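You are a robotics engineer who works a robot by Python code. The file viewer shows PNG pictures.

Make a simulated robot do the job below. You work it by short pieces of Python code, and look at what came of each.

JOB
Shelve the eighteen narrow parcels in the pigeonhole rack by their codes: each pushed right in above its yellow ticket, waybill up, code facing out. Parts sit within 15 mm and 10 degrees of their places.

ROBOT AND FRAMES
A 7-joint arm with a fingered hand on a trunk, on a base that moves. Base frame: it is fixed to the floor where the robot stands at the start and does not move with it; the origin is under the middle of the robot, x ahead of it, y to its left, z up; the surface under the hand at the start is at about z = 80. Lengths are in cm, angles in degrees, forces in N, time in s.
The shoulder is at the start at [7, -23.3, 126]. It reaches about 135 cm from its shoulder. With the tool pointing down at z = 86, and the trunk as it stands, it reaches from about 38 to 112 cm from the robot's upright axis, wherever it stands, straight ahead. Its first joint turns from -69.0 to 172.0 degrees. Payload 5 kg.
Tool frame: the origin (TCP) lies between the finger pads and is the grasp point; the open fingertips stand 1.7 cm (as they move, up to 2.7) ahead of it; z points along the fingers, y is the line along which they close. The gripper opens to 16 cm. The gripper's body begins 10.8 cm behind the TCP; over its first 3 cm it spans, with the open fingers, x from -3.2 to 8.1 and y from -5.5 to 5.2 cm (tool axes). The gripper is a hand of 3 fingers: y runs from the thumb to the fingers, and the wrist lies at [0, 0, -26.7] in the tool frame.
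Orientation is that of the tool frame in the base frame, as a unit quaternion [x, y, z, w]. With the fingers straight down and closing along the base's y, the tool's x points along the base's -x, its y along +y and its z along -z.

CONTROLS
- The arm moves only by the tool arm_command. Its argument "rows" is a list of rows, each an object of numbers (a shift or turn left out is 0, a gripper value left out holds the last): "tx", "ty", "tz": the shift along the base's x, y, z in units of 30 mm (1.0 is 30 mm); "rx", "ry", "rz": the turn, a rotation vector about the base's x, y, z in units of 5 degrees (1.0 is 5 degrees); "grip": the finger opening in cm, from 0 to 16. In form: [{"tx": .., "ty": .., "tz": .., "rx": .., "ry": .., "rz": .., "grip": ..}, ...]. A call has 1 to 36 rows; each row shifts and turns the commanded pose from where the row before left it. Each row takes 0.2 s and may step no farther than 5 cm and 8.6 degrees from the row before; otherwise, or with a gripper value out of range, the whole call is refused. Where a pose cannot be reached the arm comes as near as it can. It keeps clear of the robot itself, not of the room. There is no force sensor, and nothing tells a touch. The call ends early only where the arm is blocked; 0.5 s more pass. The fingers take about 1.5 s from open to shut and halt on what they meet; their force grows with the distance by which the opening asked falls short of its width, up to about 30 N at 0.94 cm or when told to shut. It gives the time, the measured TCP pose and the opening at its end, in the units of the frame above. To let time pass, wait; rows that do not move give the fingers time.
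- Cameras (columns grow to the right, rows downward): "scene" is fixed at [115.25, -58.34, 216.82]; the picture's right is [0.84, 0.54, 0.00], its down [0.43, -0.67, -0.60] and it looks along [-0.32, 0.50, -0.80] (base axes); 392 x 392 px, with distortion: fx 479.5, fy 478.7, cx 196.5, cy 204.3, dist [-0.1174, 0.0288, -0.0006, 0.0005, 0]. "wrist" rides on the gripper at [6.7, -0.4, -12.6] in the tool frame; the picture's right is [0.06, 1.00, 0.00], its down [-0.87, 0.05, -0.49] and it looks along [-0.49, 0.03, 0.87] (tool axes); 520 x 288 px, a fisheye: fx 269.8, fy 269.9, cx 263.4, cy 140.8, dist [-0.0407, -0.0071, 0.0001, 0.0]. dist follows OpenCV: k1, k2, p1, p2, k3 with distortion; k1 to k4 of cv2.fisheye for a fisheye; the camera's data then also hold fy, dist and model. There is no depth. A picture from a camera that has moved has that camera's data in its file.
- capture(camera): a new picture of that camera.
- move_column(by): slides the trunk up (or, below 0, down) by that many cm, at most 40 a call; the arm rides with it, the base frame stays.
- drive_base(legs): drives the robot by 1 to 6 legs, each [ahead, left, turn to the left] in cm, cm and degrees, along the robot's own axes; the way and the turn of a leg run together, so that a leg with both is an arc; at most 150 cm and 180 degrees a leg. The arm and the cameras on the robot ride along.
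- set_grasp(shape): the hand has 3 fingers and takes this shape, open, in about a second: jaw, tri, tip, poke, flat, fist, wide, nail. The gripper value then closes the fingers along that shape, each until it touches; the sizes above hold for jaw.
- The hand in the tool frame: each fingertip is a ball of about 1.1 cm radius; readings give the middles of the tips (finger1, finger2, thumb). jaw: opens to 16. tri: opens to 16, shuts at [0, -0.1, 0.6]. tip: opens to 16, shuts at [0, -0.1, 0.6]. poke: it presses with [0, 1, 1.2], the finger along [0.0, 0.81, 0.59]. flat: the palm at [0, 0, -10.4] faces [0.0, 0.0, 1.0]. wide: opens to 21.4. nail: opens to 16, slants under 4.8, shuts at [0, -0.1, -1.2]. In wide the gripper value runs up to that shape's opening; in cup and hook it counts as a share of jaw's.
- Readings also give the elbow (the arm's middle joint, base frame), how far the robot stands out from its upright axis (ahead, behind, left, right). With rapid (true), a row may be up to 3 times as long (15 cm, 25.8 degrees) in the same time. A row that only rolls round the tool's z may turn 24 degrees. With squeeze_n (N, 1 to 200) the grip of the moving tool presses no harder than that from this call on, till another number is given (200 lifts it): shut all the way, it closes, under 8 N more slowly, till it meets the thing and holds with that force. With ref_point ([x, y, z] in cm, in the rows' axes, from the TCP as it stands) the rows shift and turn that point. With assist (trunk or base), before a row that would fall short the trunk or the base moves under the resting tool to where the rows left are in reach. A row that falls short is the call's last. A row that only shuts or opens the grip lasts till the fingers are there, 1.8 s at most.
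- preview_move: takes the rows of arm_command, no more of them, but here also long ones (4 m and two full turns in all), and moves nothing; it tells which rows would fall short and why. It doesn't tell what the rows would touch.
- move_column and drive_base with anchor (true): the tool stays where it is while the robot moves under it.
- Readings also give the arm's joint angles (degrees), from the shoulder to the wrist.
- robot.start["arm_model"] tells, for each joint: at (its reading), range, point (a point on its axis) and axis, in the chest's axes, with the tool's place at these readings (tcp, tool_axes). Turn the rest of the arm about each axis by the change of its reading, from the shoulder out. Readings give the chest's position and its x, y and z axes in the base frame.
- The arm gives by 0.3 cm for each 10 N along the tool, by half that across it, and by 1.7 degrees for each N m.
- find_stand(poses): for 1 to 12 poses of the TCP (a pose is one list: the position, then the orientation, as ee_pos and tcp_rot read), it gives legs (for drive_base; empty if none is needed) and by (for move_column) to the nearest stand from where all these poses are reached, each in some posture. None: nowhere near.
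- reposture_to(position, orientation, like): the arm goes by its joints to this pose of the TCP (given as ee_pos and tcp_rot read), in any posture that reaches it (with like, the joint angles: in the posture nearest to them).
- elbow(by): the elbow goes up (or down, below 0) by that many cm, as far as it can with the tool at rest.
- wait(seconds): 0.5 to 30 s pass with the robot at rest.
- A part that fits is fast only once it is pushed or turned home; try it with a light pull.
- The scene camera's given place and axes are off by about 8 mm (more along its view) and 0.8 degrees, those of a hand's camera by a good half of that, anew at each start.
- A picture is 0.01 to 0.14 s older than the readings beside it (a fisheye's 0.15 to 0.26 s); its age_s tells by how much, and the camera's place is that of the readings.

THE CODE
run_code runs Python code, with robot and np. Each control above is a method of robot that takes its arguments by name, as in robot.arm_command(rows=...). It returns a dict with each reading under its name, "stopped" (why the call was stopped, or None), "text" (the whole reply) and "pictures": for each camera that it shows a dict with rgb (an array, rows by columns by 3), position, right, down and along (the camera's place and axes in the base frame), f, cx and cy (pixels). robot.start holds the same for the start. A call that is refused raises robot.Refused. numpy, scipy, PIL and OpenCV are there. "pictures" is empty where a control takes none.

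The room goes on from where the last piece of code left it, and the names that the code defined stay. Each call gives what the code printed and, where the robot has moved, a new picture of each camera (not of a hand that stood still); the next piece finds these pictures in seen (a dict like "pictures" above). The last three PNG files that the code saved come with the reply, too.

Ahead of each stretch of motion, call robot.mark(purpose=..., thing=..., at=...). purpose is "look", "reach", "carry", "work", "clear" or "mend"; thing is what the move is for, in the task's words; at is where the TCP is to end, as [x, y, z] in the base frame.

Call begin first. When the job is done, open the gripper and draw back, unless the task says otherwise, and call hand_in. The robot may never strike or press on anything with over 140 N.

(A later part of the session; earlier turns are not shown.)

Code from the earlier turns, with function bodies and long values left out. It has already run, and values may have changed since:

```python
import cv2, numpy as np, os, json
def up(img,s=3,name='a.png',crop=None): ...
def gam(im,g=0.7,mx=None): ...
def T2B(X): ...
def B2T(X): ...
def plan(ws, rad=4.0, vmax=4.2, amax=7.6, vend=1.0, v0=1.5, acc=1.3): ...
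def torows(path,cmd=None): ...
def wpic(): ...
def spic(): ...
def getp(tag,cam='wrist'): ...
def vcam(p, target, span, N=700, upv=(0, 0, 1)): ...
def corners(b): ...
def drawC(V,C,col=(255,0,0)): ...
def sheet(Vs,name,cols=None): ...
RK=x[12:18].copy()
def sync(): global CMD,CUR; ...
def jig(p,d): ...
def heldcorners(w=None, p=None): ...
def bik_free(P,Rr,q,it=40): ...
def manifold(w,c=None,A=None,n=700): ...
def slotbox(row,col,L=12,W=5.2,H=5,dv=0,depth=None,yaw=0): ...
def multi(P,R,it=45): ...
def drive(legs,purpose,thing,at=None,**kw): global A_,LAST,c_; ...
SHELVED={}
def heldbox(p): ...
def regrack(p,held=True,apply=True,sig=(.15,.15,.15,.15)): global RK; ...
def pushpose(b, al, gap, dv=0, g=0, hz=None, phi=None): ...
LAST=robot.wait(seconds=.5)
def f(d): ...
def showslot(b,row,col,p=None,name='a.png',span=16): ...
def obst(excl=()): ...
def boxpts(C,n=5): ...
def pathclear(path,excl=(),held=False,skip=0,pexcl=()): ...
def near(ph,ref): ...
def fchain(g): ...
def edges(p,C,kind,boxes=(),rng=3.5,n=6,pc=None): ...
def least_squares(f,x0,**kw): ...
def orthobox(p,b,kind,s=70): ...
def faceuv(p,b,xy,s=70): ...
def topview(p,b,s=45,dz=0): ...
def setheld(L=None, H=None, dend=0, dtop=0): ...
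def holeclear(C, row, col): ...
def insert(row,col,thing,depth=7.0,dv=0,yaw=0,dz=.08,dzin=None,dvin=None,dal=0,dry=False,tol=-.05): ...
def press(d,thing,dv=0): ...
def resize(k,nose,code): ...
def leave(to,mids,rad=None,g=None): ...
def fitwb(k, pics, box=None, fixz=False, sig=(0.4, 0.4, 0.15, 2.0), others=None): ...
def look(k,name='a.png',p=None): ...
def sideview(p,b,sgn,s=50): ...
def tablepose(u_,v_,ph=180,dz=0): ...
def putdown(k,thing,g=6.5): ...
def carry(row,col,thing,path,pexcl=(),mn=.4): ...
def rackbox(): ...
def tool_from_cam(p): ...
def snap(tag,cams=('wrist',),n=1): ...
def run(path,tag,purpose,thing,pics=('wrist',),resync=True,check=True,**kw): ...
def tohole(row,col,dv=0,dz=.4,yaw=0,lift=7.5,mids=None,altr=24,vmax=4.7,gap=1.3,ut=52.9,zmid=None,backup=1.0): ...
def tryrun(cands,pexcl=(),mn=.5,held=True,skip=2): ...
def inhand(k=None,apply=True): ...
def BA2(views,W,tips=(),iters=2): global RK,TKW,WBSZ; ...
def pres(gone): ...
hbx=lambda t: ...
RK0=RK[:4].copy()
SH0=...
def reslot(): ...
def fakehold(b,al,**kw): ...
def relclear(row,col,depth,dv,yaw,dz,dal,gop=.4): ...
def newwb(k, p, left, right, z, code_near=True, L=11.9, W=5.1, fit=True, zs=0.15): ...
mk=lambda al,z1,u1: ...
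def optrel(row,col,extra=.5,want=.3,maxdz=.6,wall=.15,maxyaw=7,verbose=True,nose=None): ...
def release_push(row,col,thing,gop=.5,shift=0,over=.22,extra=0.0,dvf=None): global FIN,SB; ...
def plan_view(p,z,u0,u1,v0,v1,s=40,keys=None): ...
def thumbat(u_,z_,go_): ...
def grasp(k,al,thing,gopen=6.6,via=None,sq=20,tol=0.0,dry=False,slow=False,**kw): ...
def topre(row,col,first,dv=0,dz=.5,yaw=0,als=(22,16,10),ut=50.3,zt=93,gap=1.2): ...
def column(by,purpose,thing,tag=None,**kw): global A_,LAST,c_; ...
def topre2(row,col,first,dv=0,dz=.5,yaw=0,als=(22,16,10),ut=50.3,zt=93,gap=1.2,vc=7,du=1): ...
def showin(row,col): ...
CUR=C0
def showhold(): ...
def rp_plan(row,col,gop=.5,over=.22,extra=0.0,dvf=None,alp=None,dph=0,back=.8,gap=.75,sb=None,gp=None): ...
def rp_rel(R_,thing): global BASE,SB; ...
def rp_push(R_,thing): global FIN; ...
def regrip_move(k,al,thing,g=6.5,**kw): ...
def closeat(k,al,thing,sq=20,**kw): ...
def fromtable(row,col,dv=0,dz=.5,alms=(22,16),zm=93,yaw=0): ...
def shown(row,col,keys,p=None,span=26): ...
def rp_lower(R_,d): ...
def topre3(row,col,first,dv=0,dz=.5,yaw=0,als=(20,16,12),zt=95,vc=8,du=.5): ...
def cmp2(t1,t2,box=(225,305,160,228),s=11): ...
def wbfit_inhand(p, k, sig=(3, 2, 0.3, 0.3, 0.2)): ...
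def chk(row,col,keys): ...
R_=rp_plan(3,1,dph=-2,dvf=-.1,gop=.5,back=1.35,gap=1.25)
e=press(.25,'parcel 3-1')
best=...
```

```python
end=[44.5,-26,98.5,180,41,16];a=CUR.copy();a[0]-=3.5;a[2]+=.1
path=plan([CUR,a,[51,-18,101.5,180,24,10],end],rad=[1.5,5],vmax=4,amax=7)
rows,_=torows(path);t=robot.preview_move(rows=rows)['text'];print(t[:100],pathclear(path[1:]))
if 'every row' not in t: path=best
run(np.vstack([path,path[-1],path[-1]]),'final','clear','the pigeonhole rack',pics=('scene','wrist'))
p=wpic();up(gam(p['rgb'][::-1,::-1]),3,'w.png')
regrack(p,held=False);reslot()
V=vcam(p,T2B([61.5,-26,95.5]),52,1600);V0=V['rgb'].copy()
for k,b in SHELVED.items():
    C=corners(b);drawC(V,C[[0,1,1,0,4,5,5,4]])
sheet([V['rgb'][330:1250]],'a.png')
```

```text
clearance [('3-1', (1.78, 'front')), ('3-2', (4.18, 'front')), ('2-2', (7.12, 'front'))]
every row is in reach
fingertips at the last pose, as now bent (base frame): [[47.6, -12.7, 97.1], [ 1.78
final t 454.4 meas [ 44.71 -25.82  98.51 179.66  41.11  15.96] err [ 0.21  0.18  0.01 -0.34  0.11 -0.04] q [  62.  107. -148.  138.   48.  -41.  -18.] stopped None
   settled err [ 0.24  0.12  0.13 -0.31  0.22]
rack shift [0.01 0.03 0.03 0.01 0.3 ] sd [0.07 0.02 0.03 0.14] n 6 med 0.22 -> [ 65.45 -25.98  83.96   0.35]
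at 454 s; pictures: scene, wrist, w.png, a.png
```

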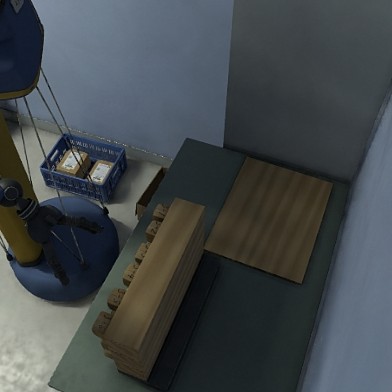

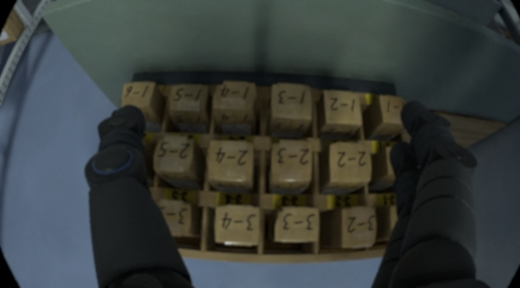

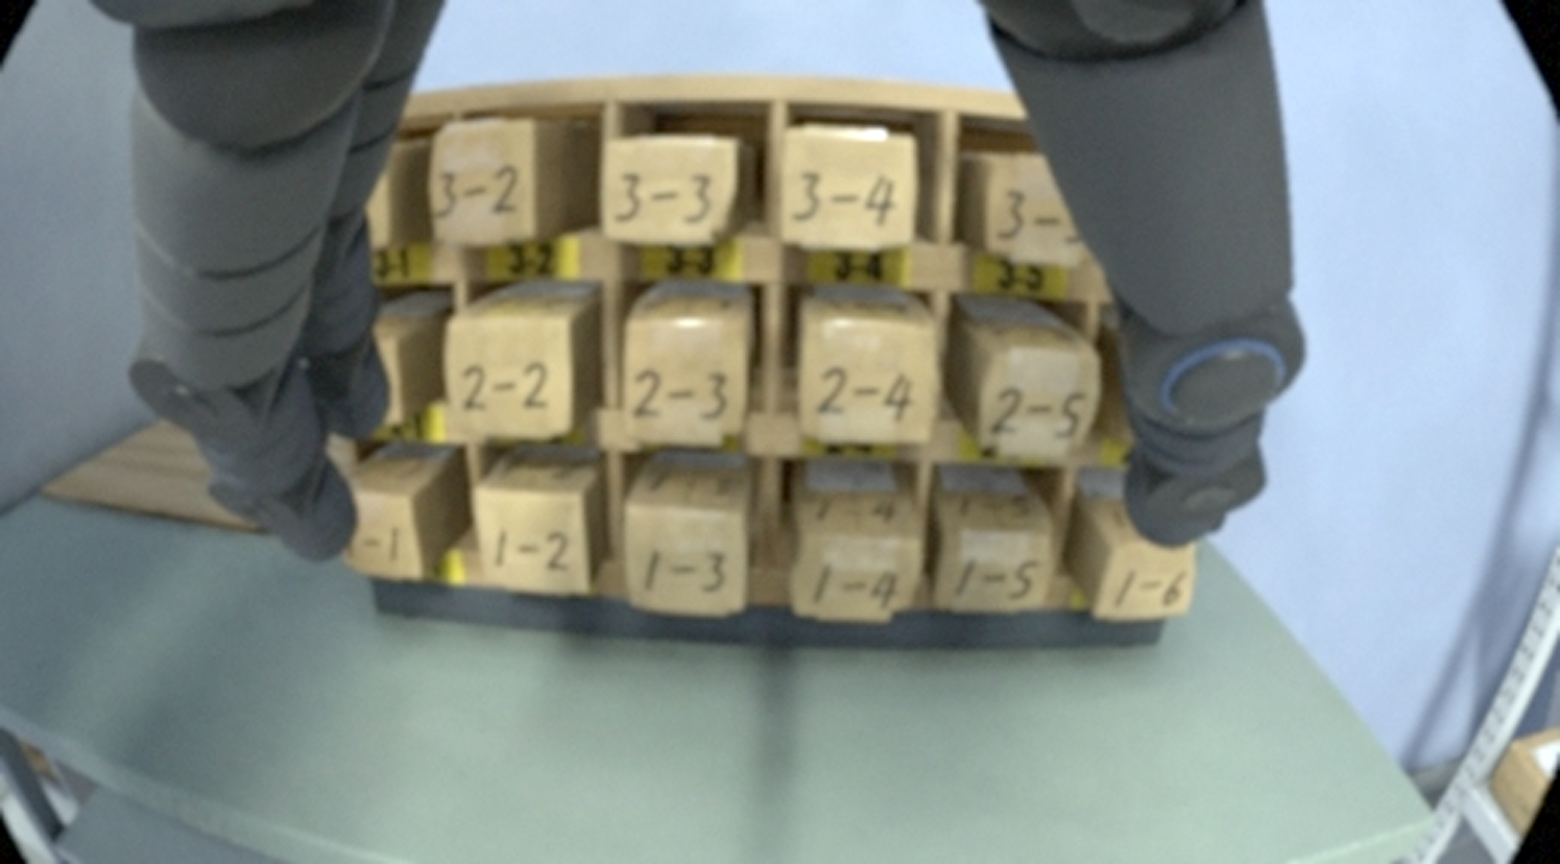

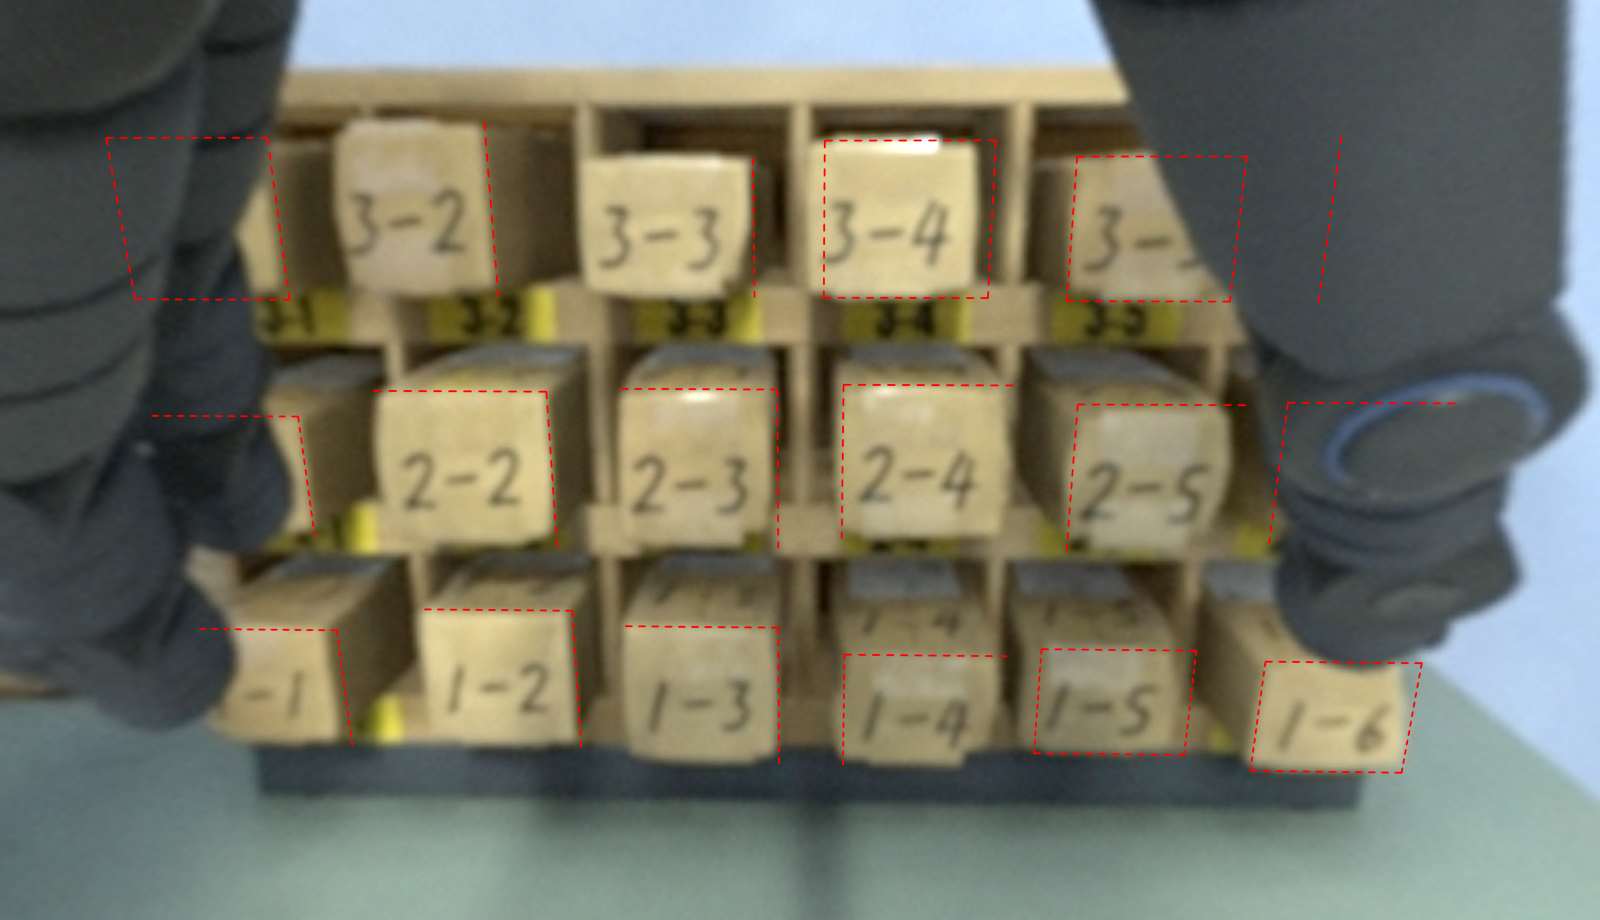

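```python
def faces(V,keys=None):
    for k,b in SHELVED.items():
        if keys and k not in keys: continue
        C=corners(b)
        for a_,b_ in ((0,1),(1,5),(5,4),(4,0)):
            pass
        drawC(V,np.array([C[0],C[1],C[1]+1e-3,C[0]+1e-3,C[4],C[5],C[5]+1e-3,C[4]+1e-3]))
for k,dv in (('3-4',.8),('1-5',.55),('1-1',.6)):
    s=list(SH0[k]);s[5]=dv;SH0[k]=tuple(s)
RK[:4]=RK0;reslot()
ims=[]
for t,c,sp in (('pud',[61,-20,97],46),('ine',[61,-30,95],50)):
    p=getp(t);V=vcam(p,T2B(c),sp,900);faces(V,None if t=='pud' else [k for k in SHELVED if k not in('2-2','3-1','2-3')]);ims.append(V['rgb'])
sheet(ims,'a.png')
s0=robot.start['pictures']['scene']['rgb'];s1=spic()['rgb']
sheet([cv2.resize(gam(s),None,fx=2.3,fy=2.3,interpolation=cv2.INTER_CUBIC) for s in (s0,s1)],'b.png')
im=plan_view(spic(),105.7,55,80,-52,0,s=30,keys=['none'])
for k,b in SHELVED.items():
    if k[0]=='3':
        C=B2T(corners(b))[:4];pts=np.c_[(0-C[:,1])*30,(80-C[:,0])*30].round().astype(np.int32);cv2.polylines(im,[pts],True,(255,0,0),1)
sheet([im],'c.png')
```

```text
at 454 s; pictures: a.png, b.png, c.png
```

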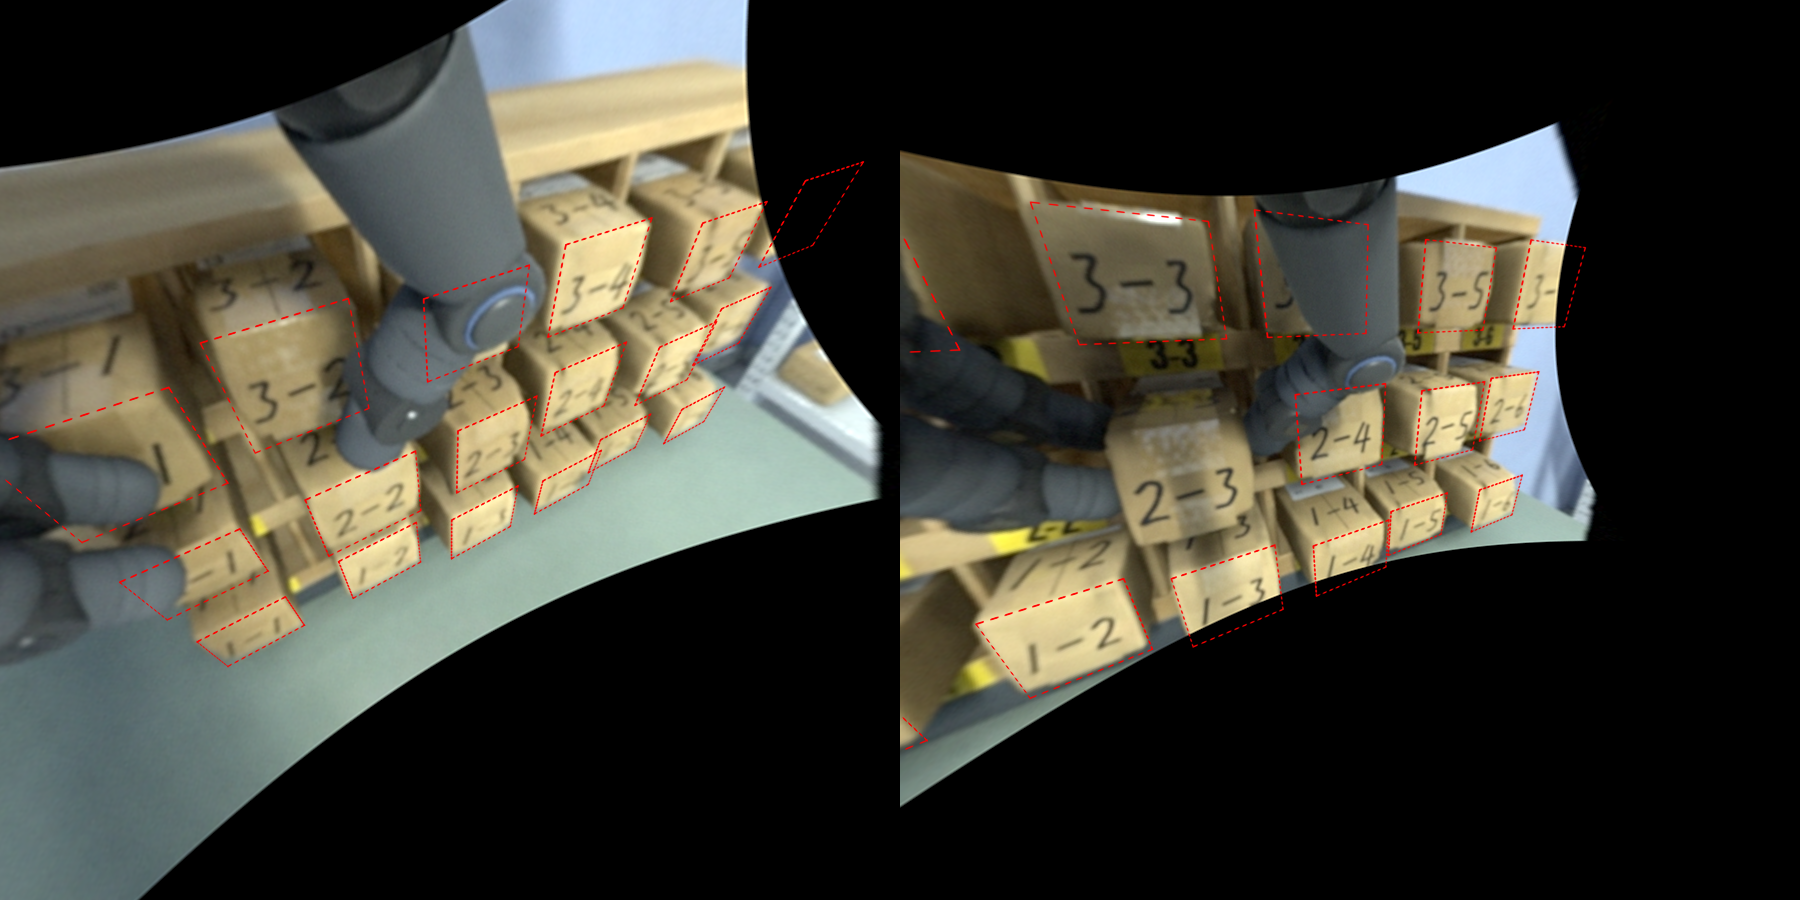

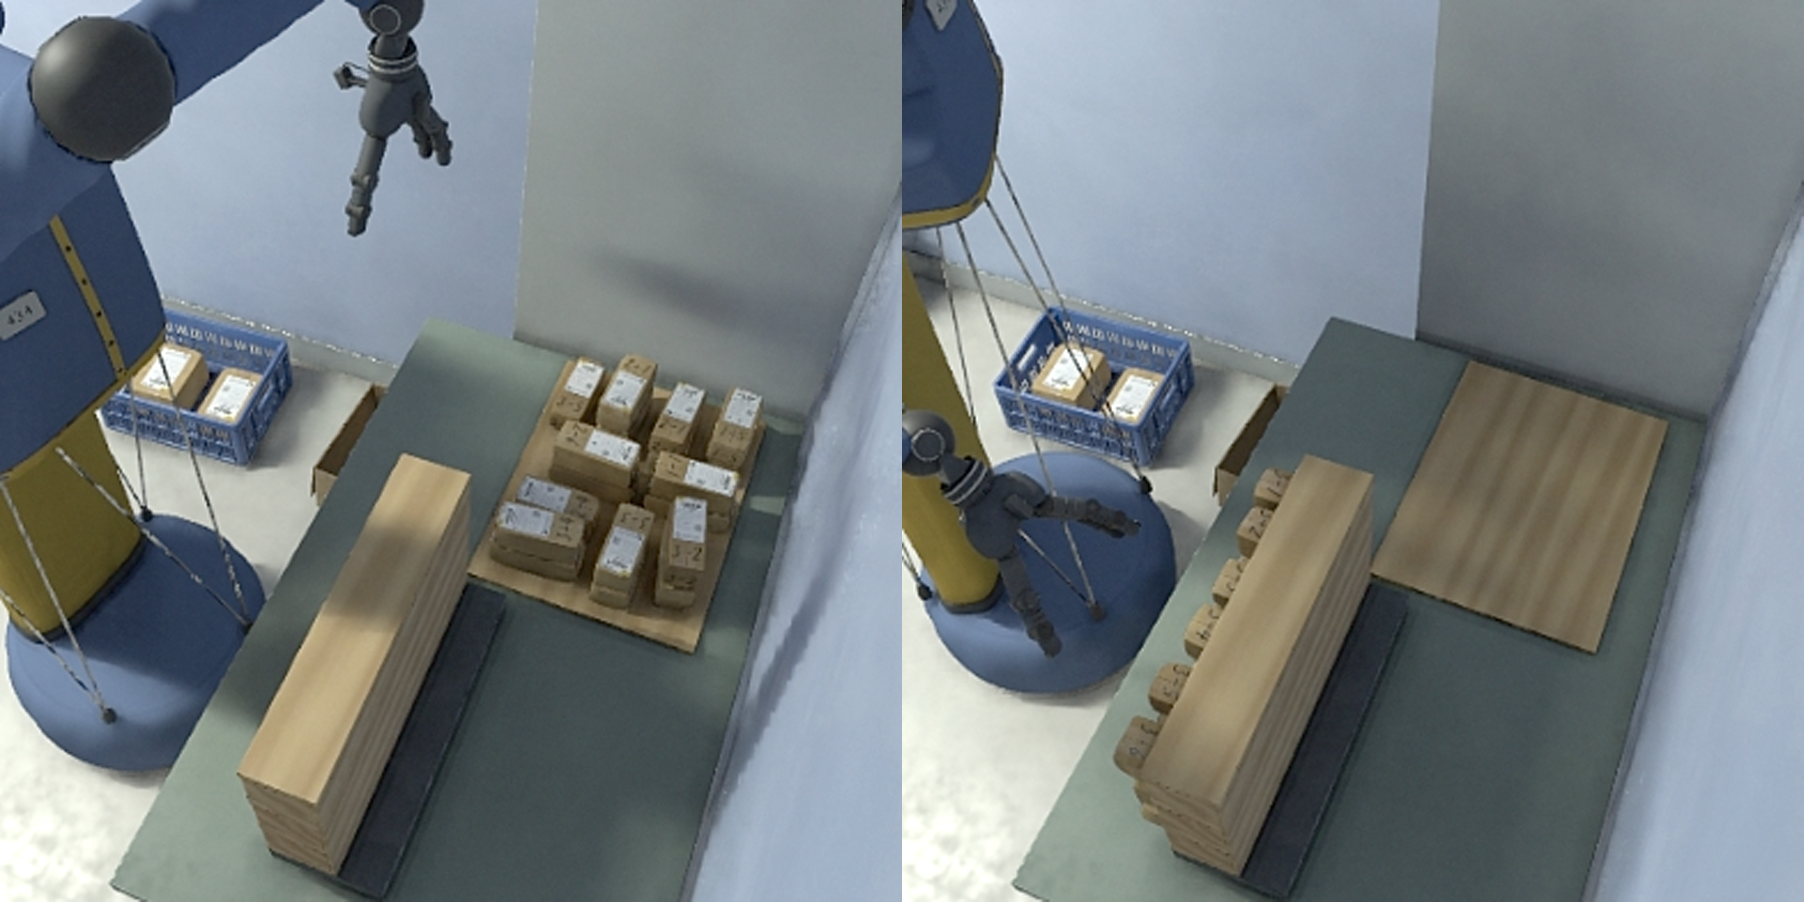

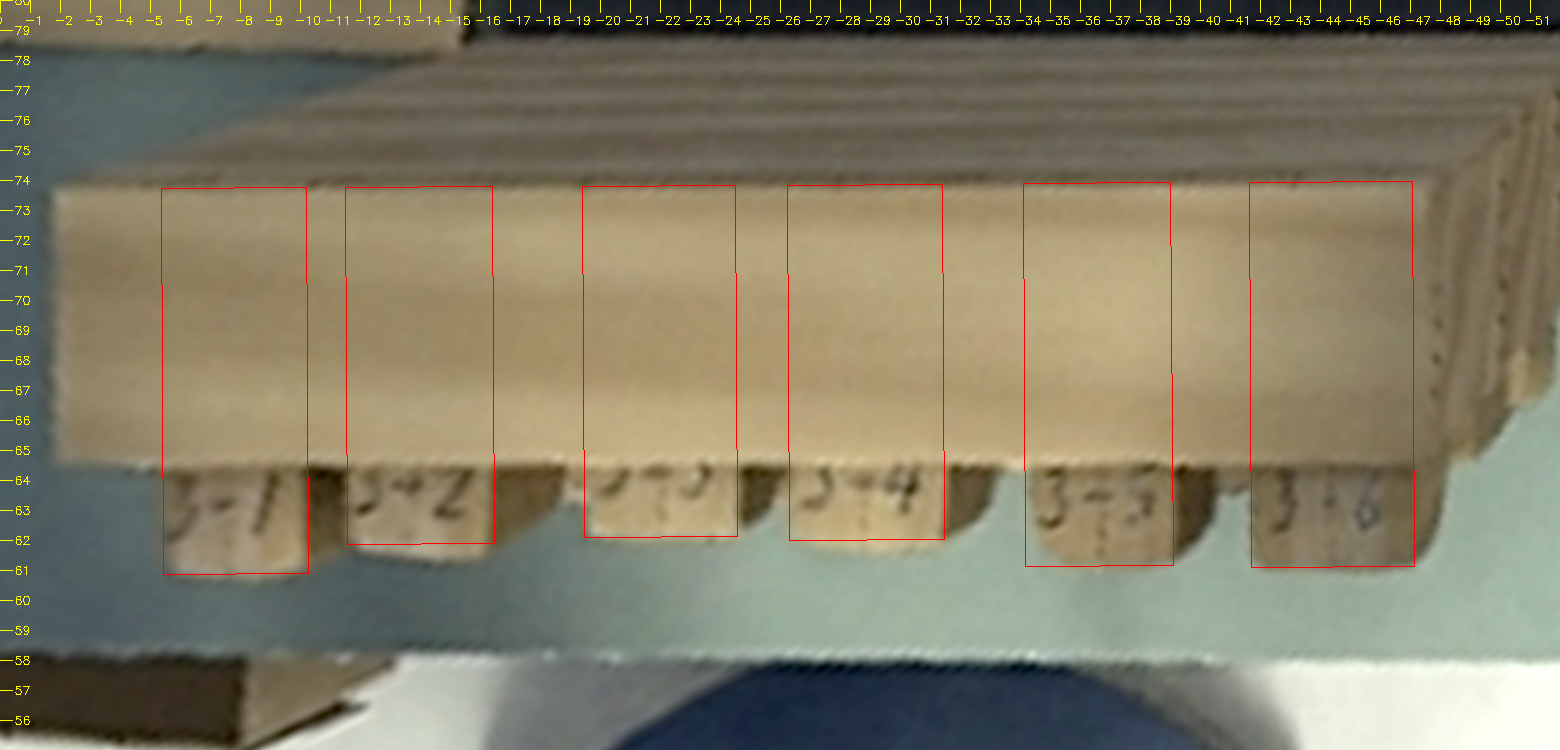

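```python
ims=[]
for t in ('pud','reld'):
    im=plan_view(getp(t),106.2,59,68,-19,-4,s=60,keys=['none']);ims.append(im)
sheet(ims,'a.png')
ims=[]
for t,z,v0,v1 in (('puH',105.65,-34,-25),('piA',105.65,-34,-25),('pih',105.2,-41,-32)):
    ims.append(plan_view(getp(t),z,59,68,v0,v1,s=60,keys=['none']))
sheet(ims,'b.png')
```

```text
at 454 s; pictures: a.png, b.png
```

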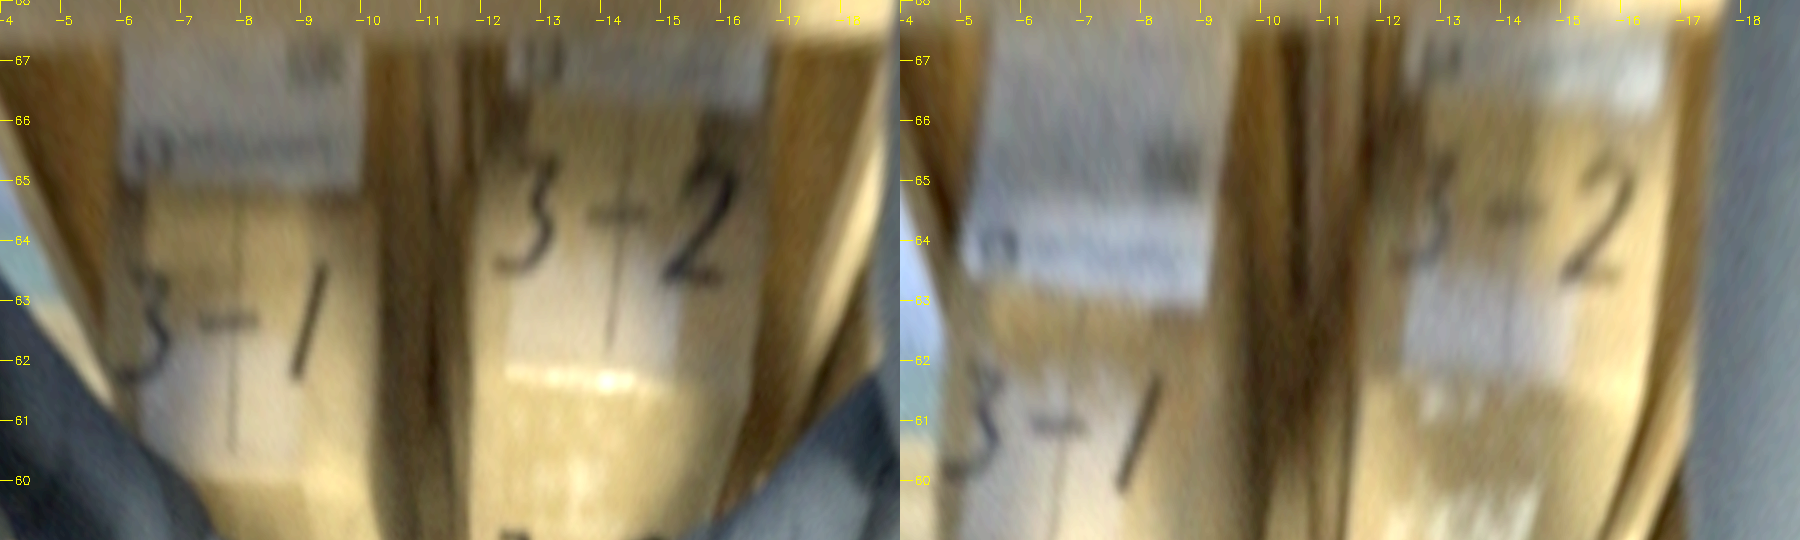

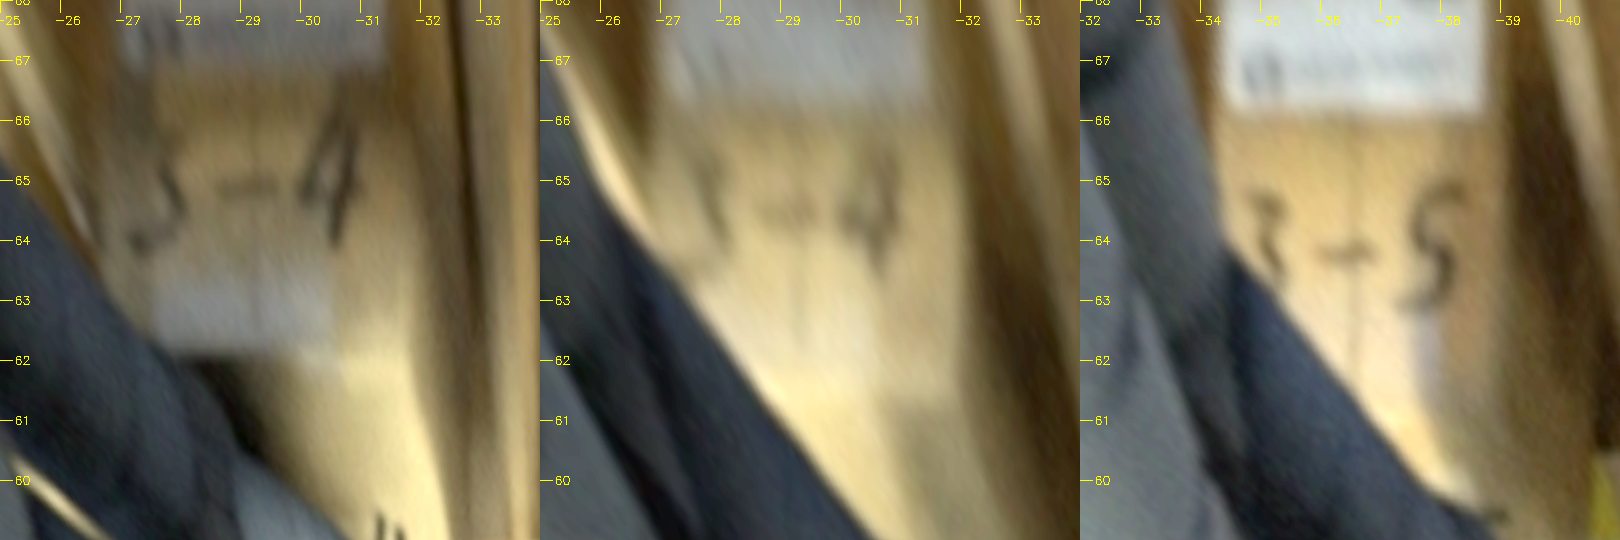

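Request:
hand_in()

```text
Handed in.
```

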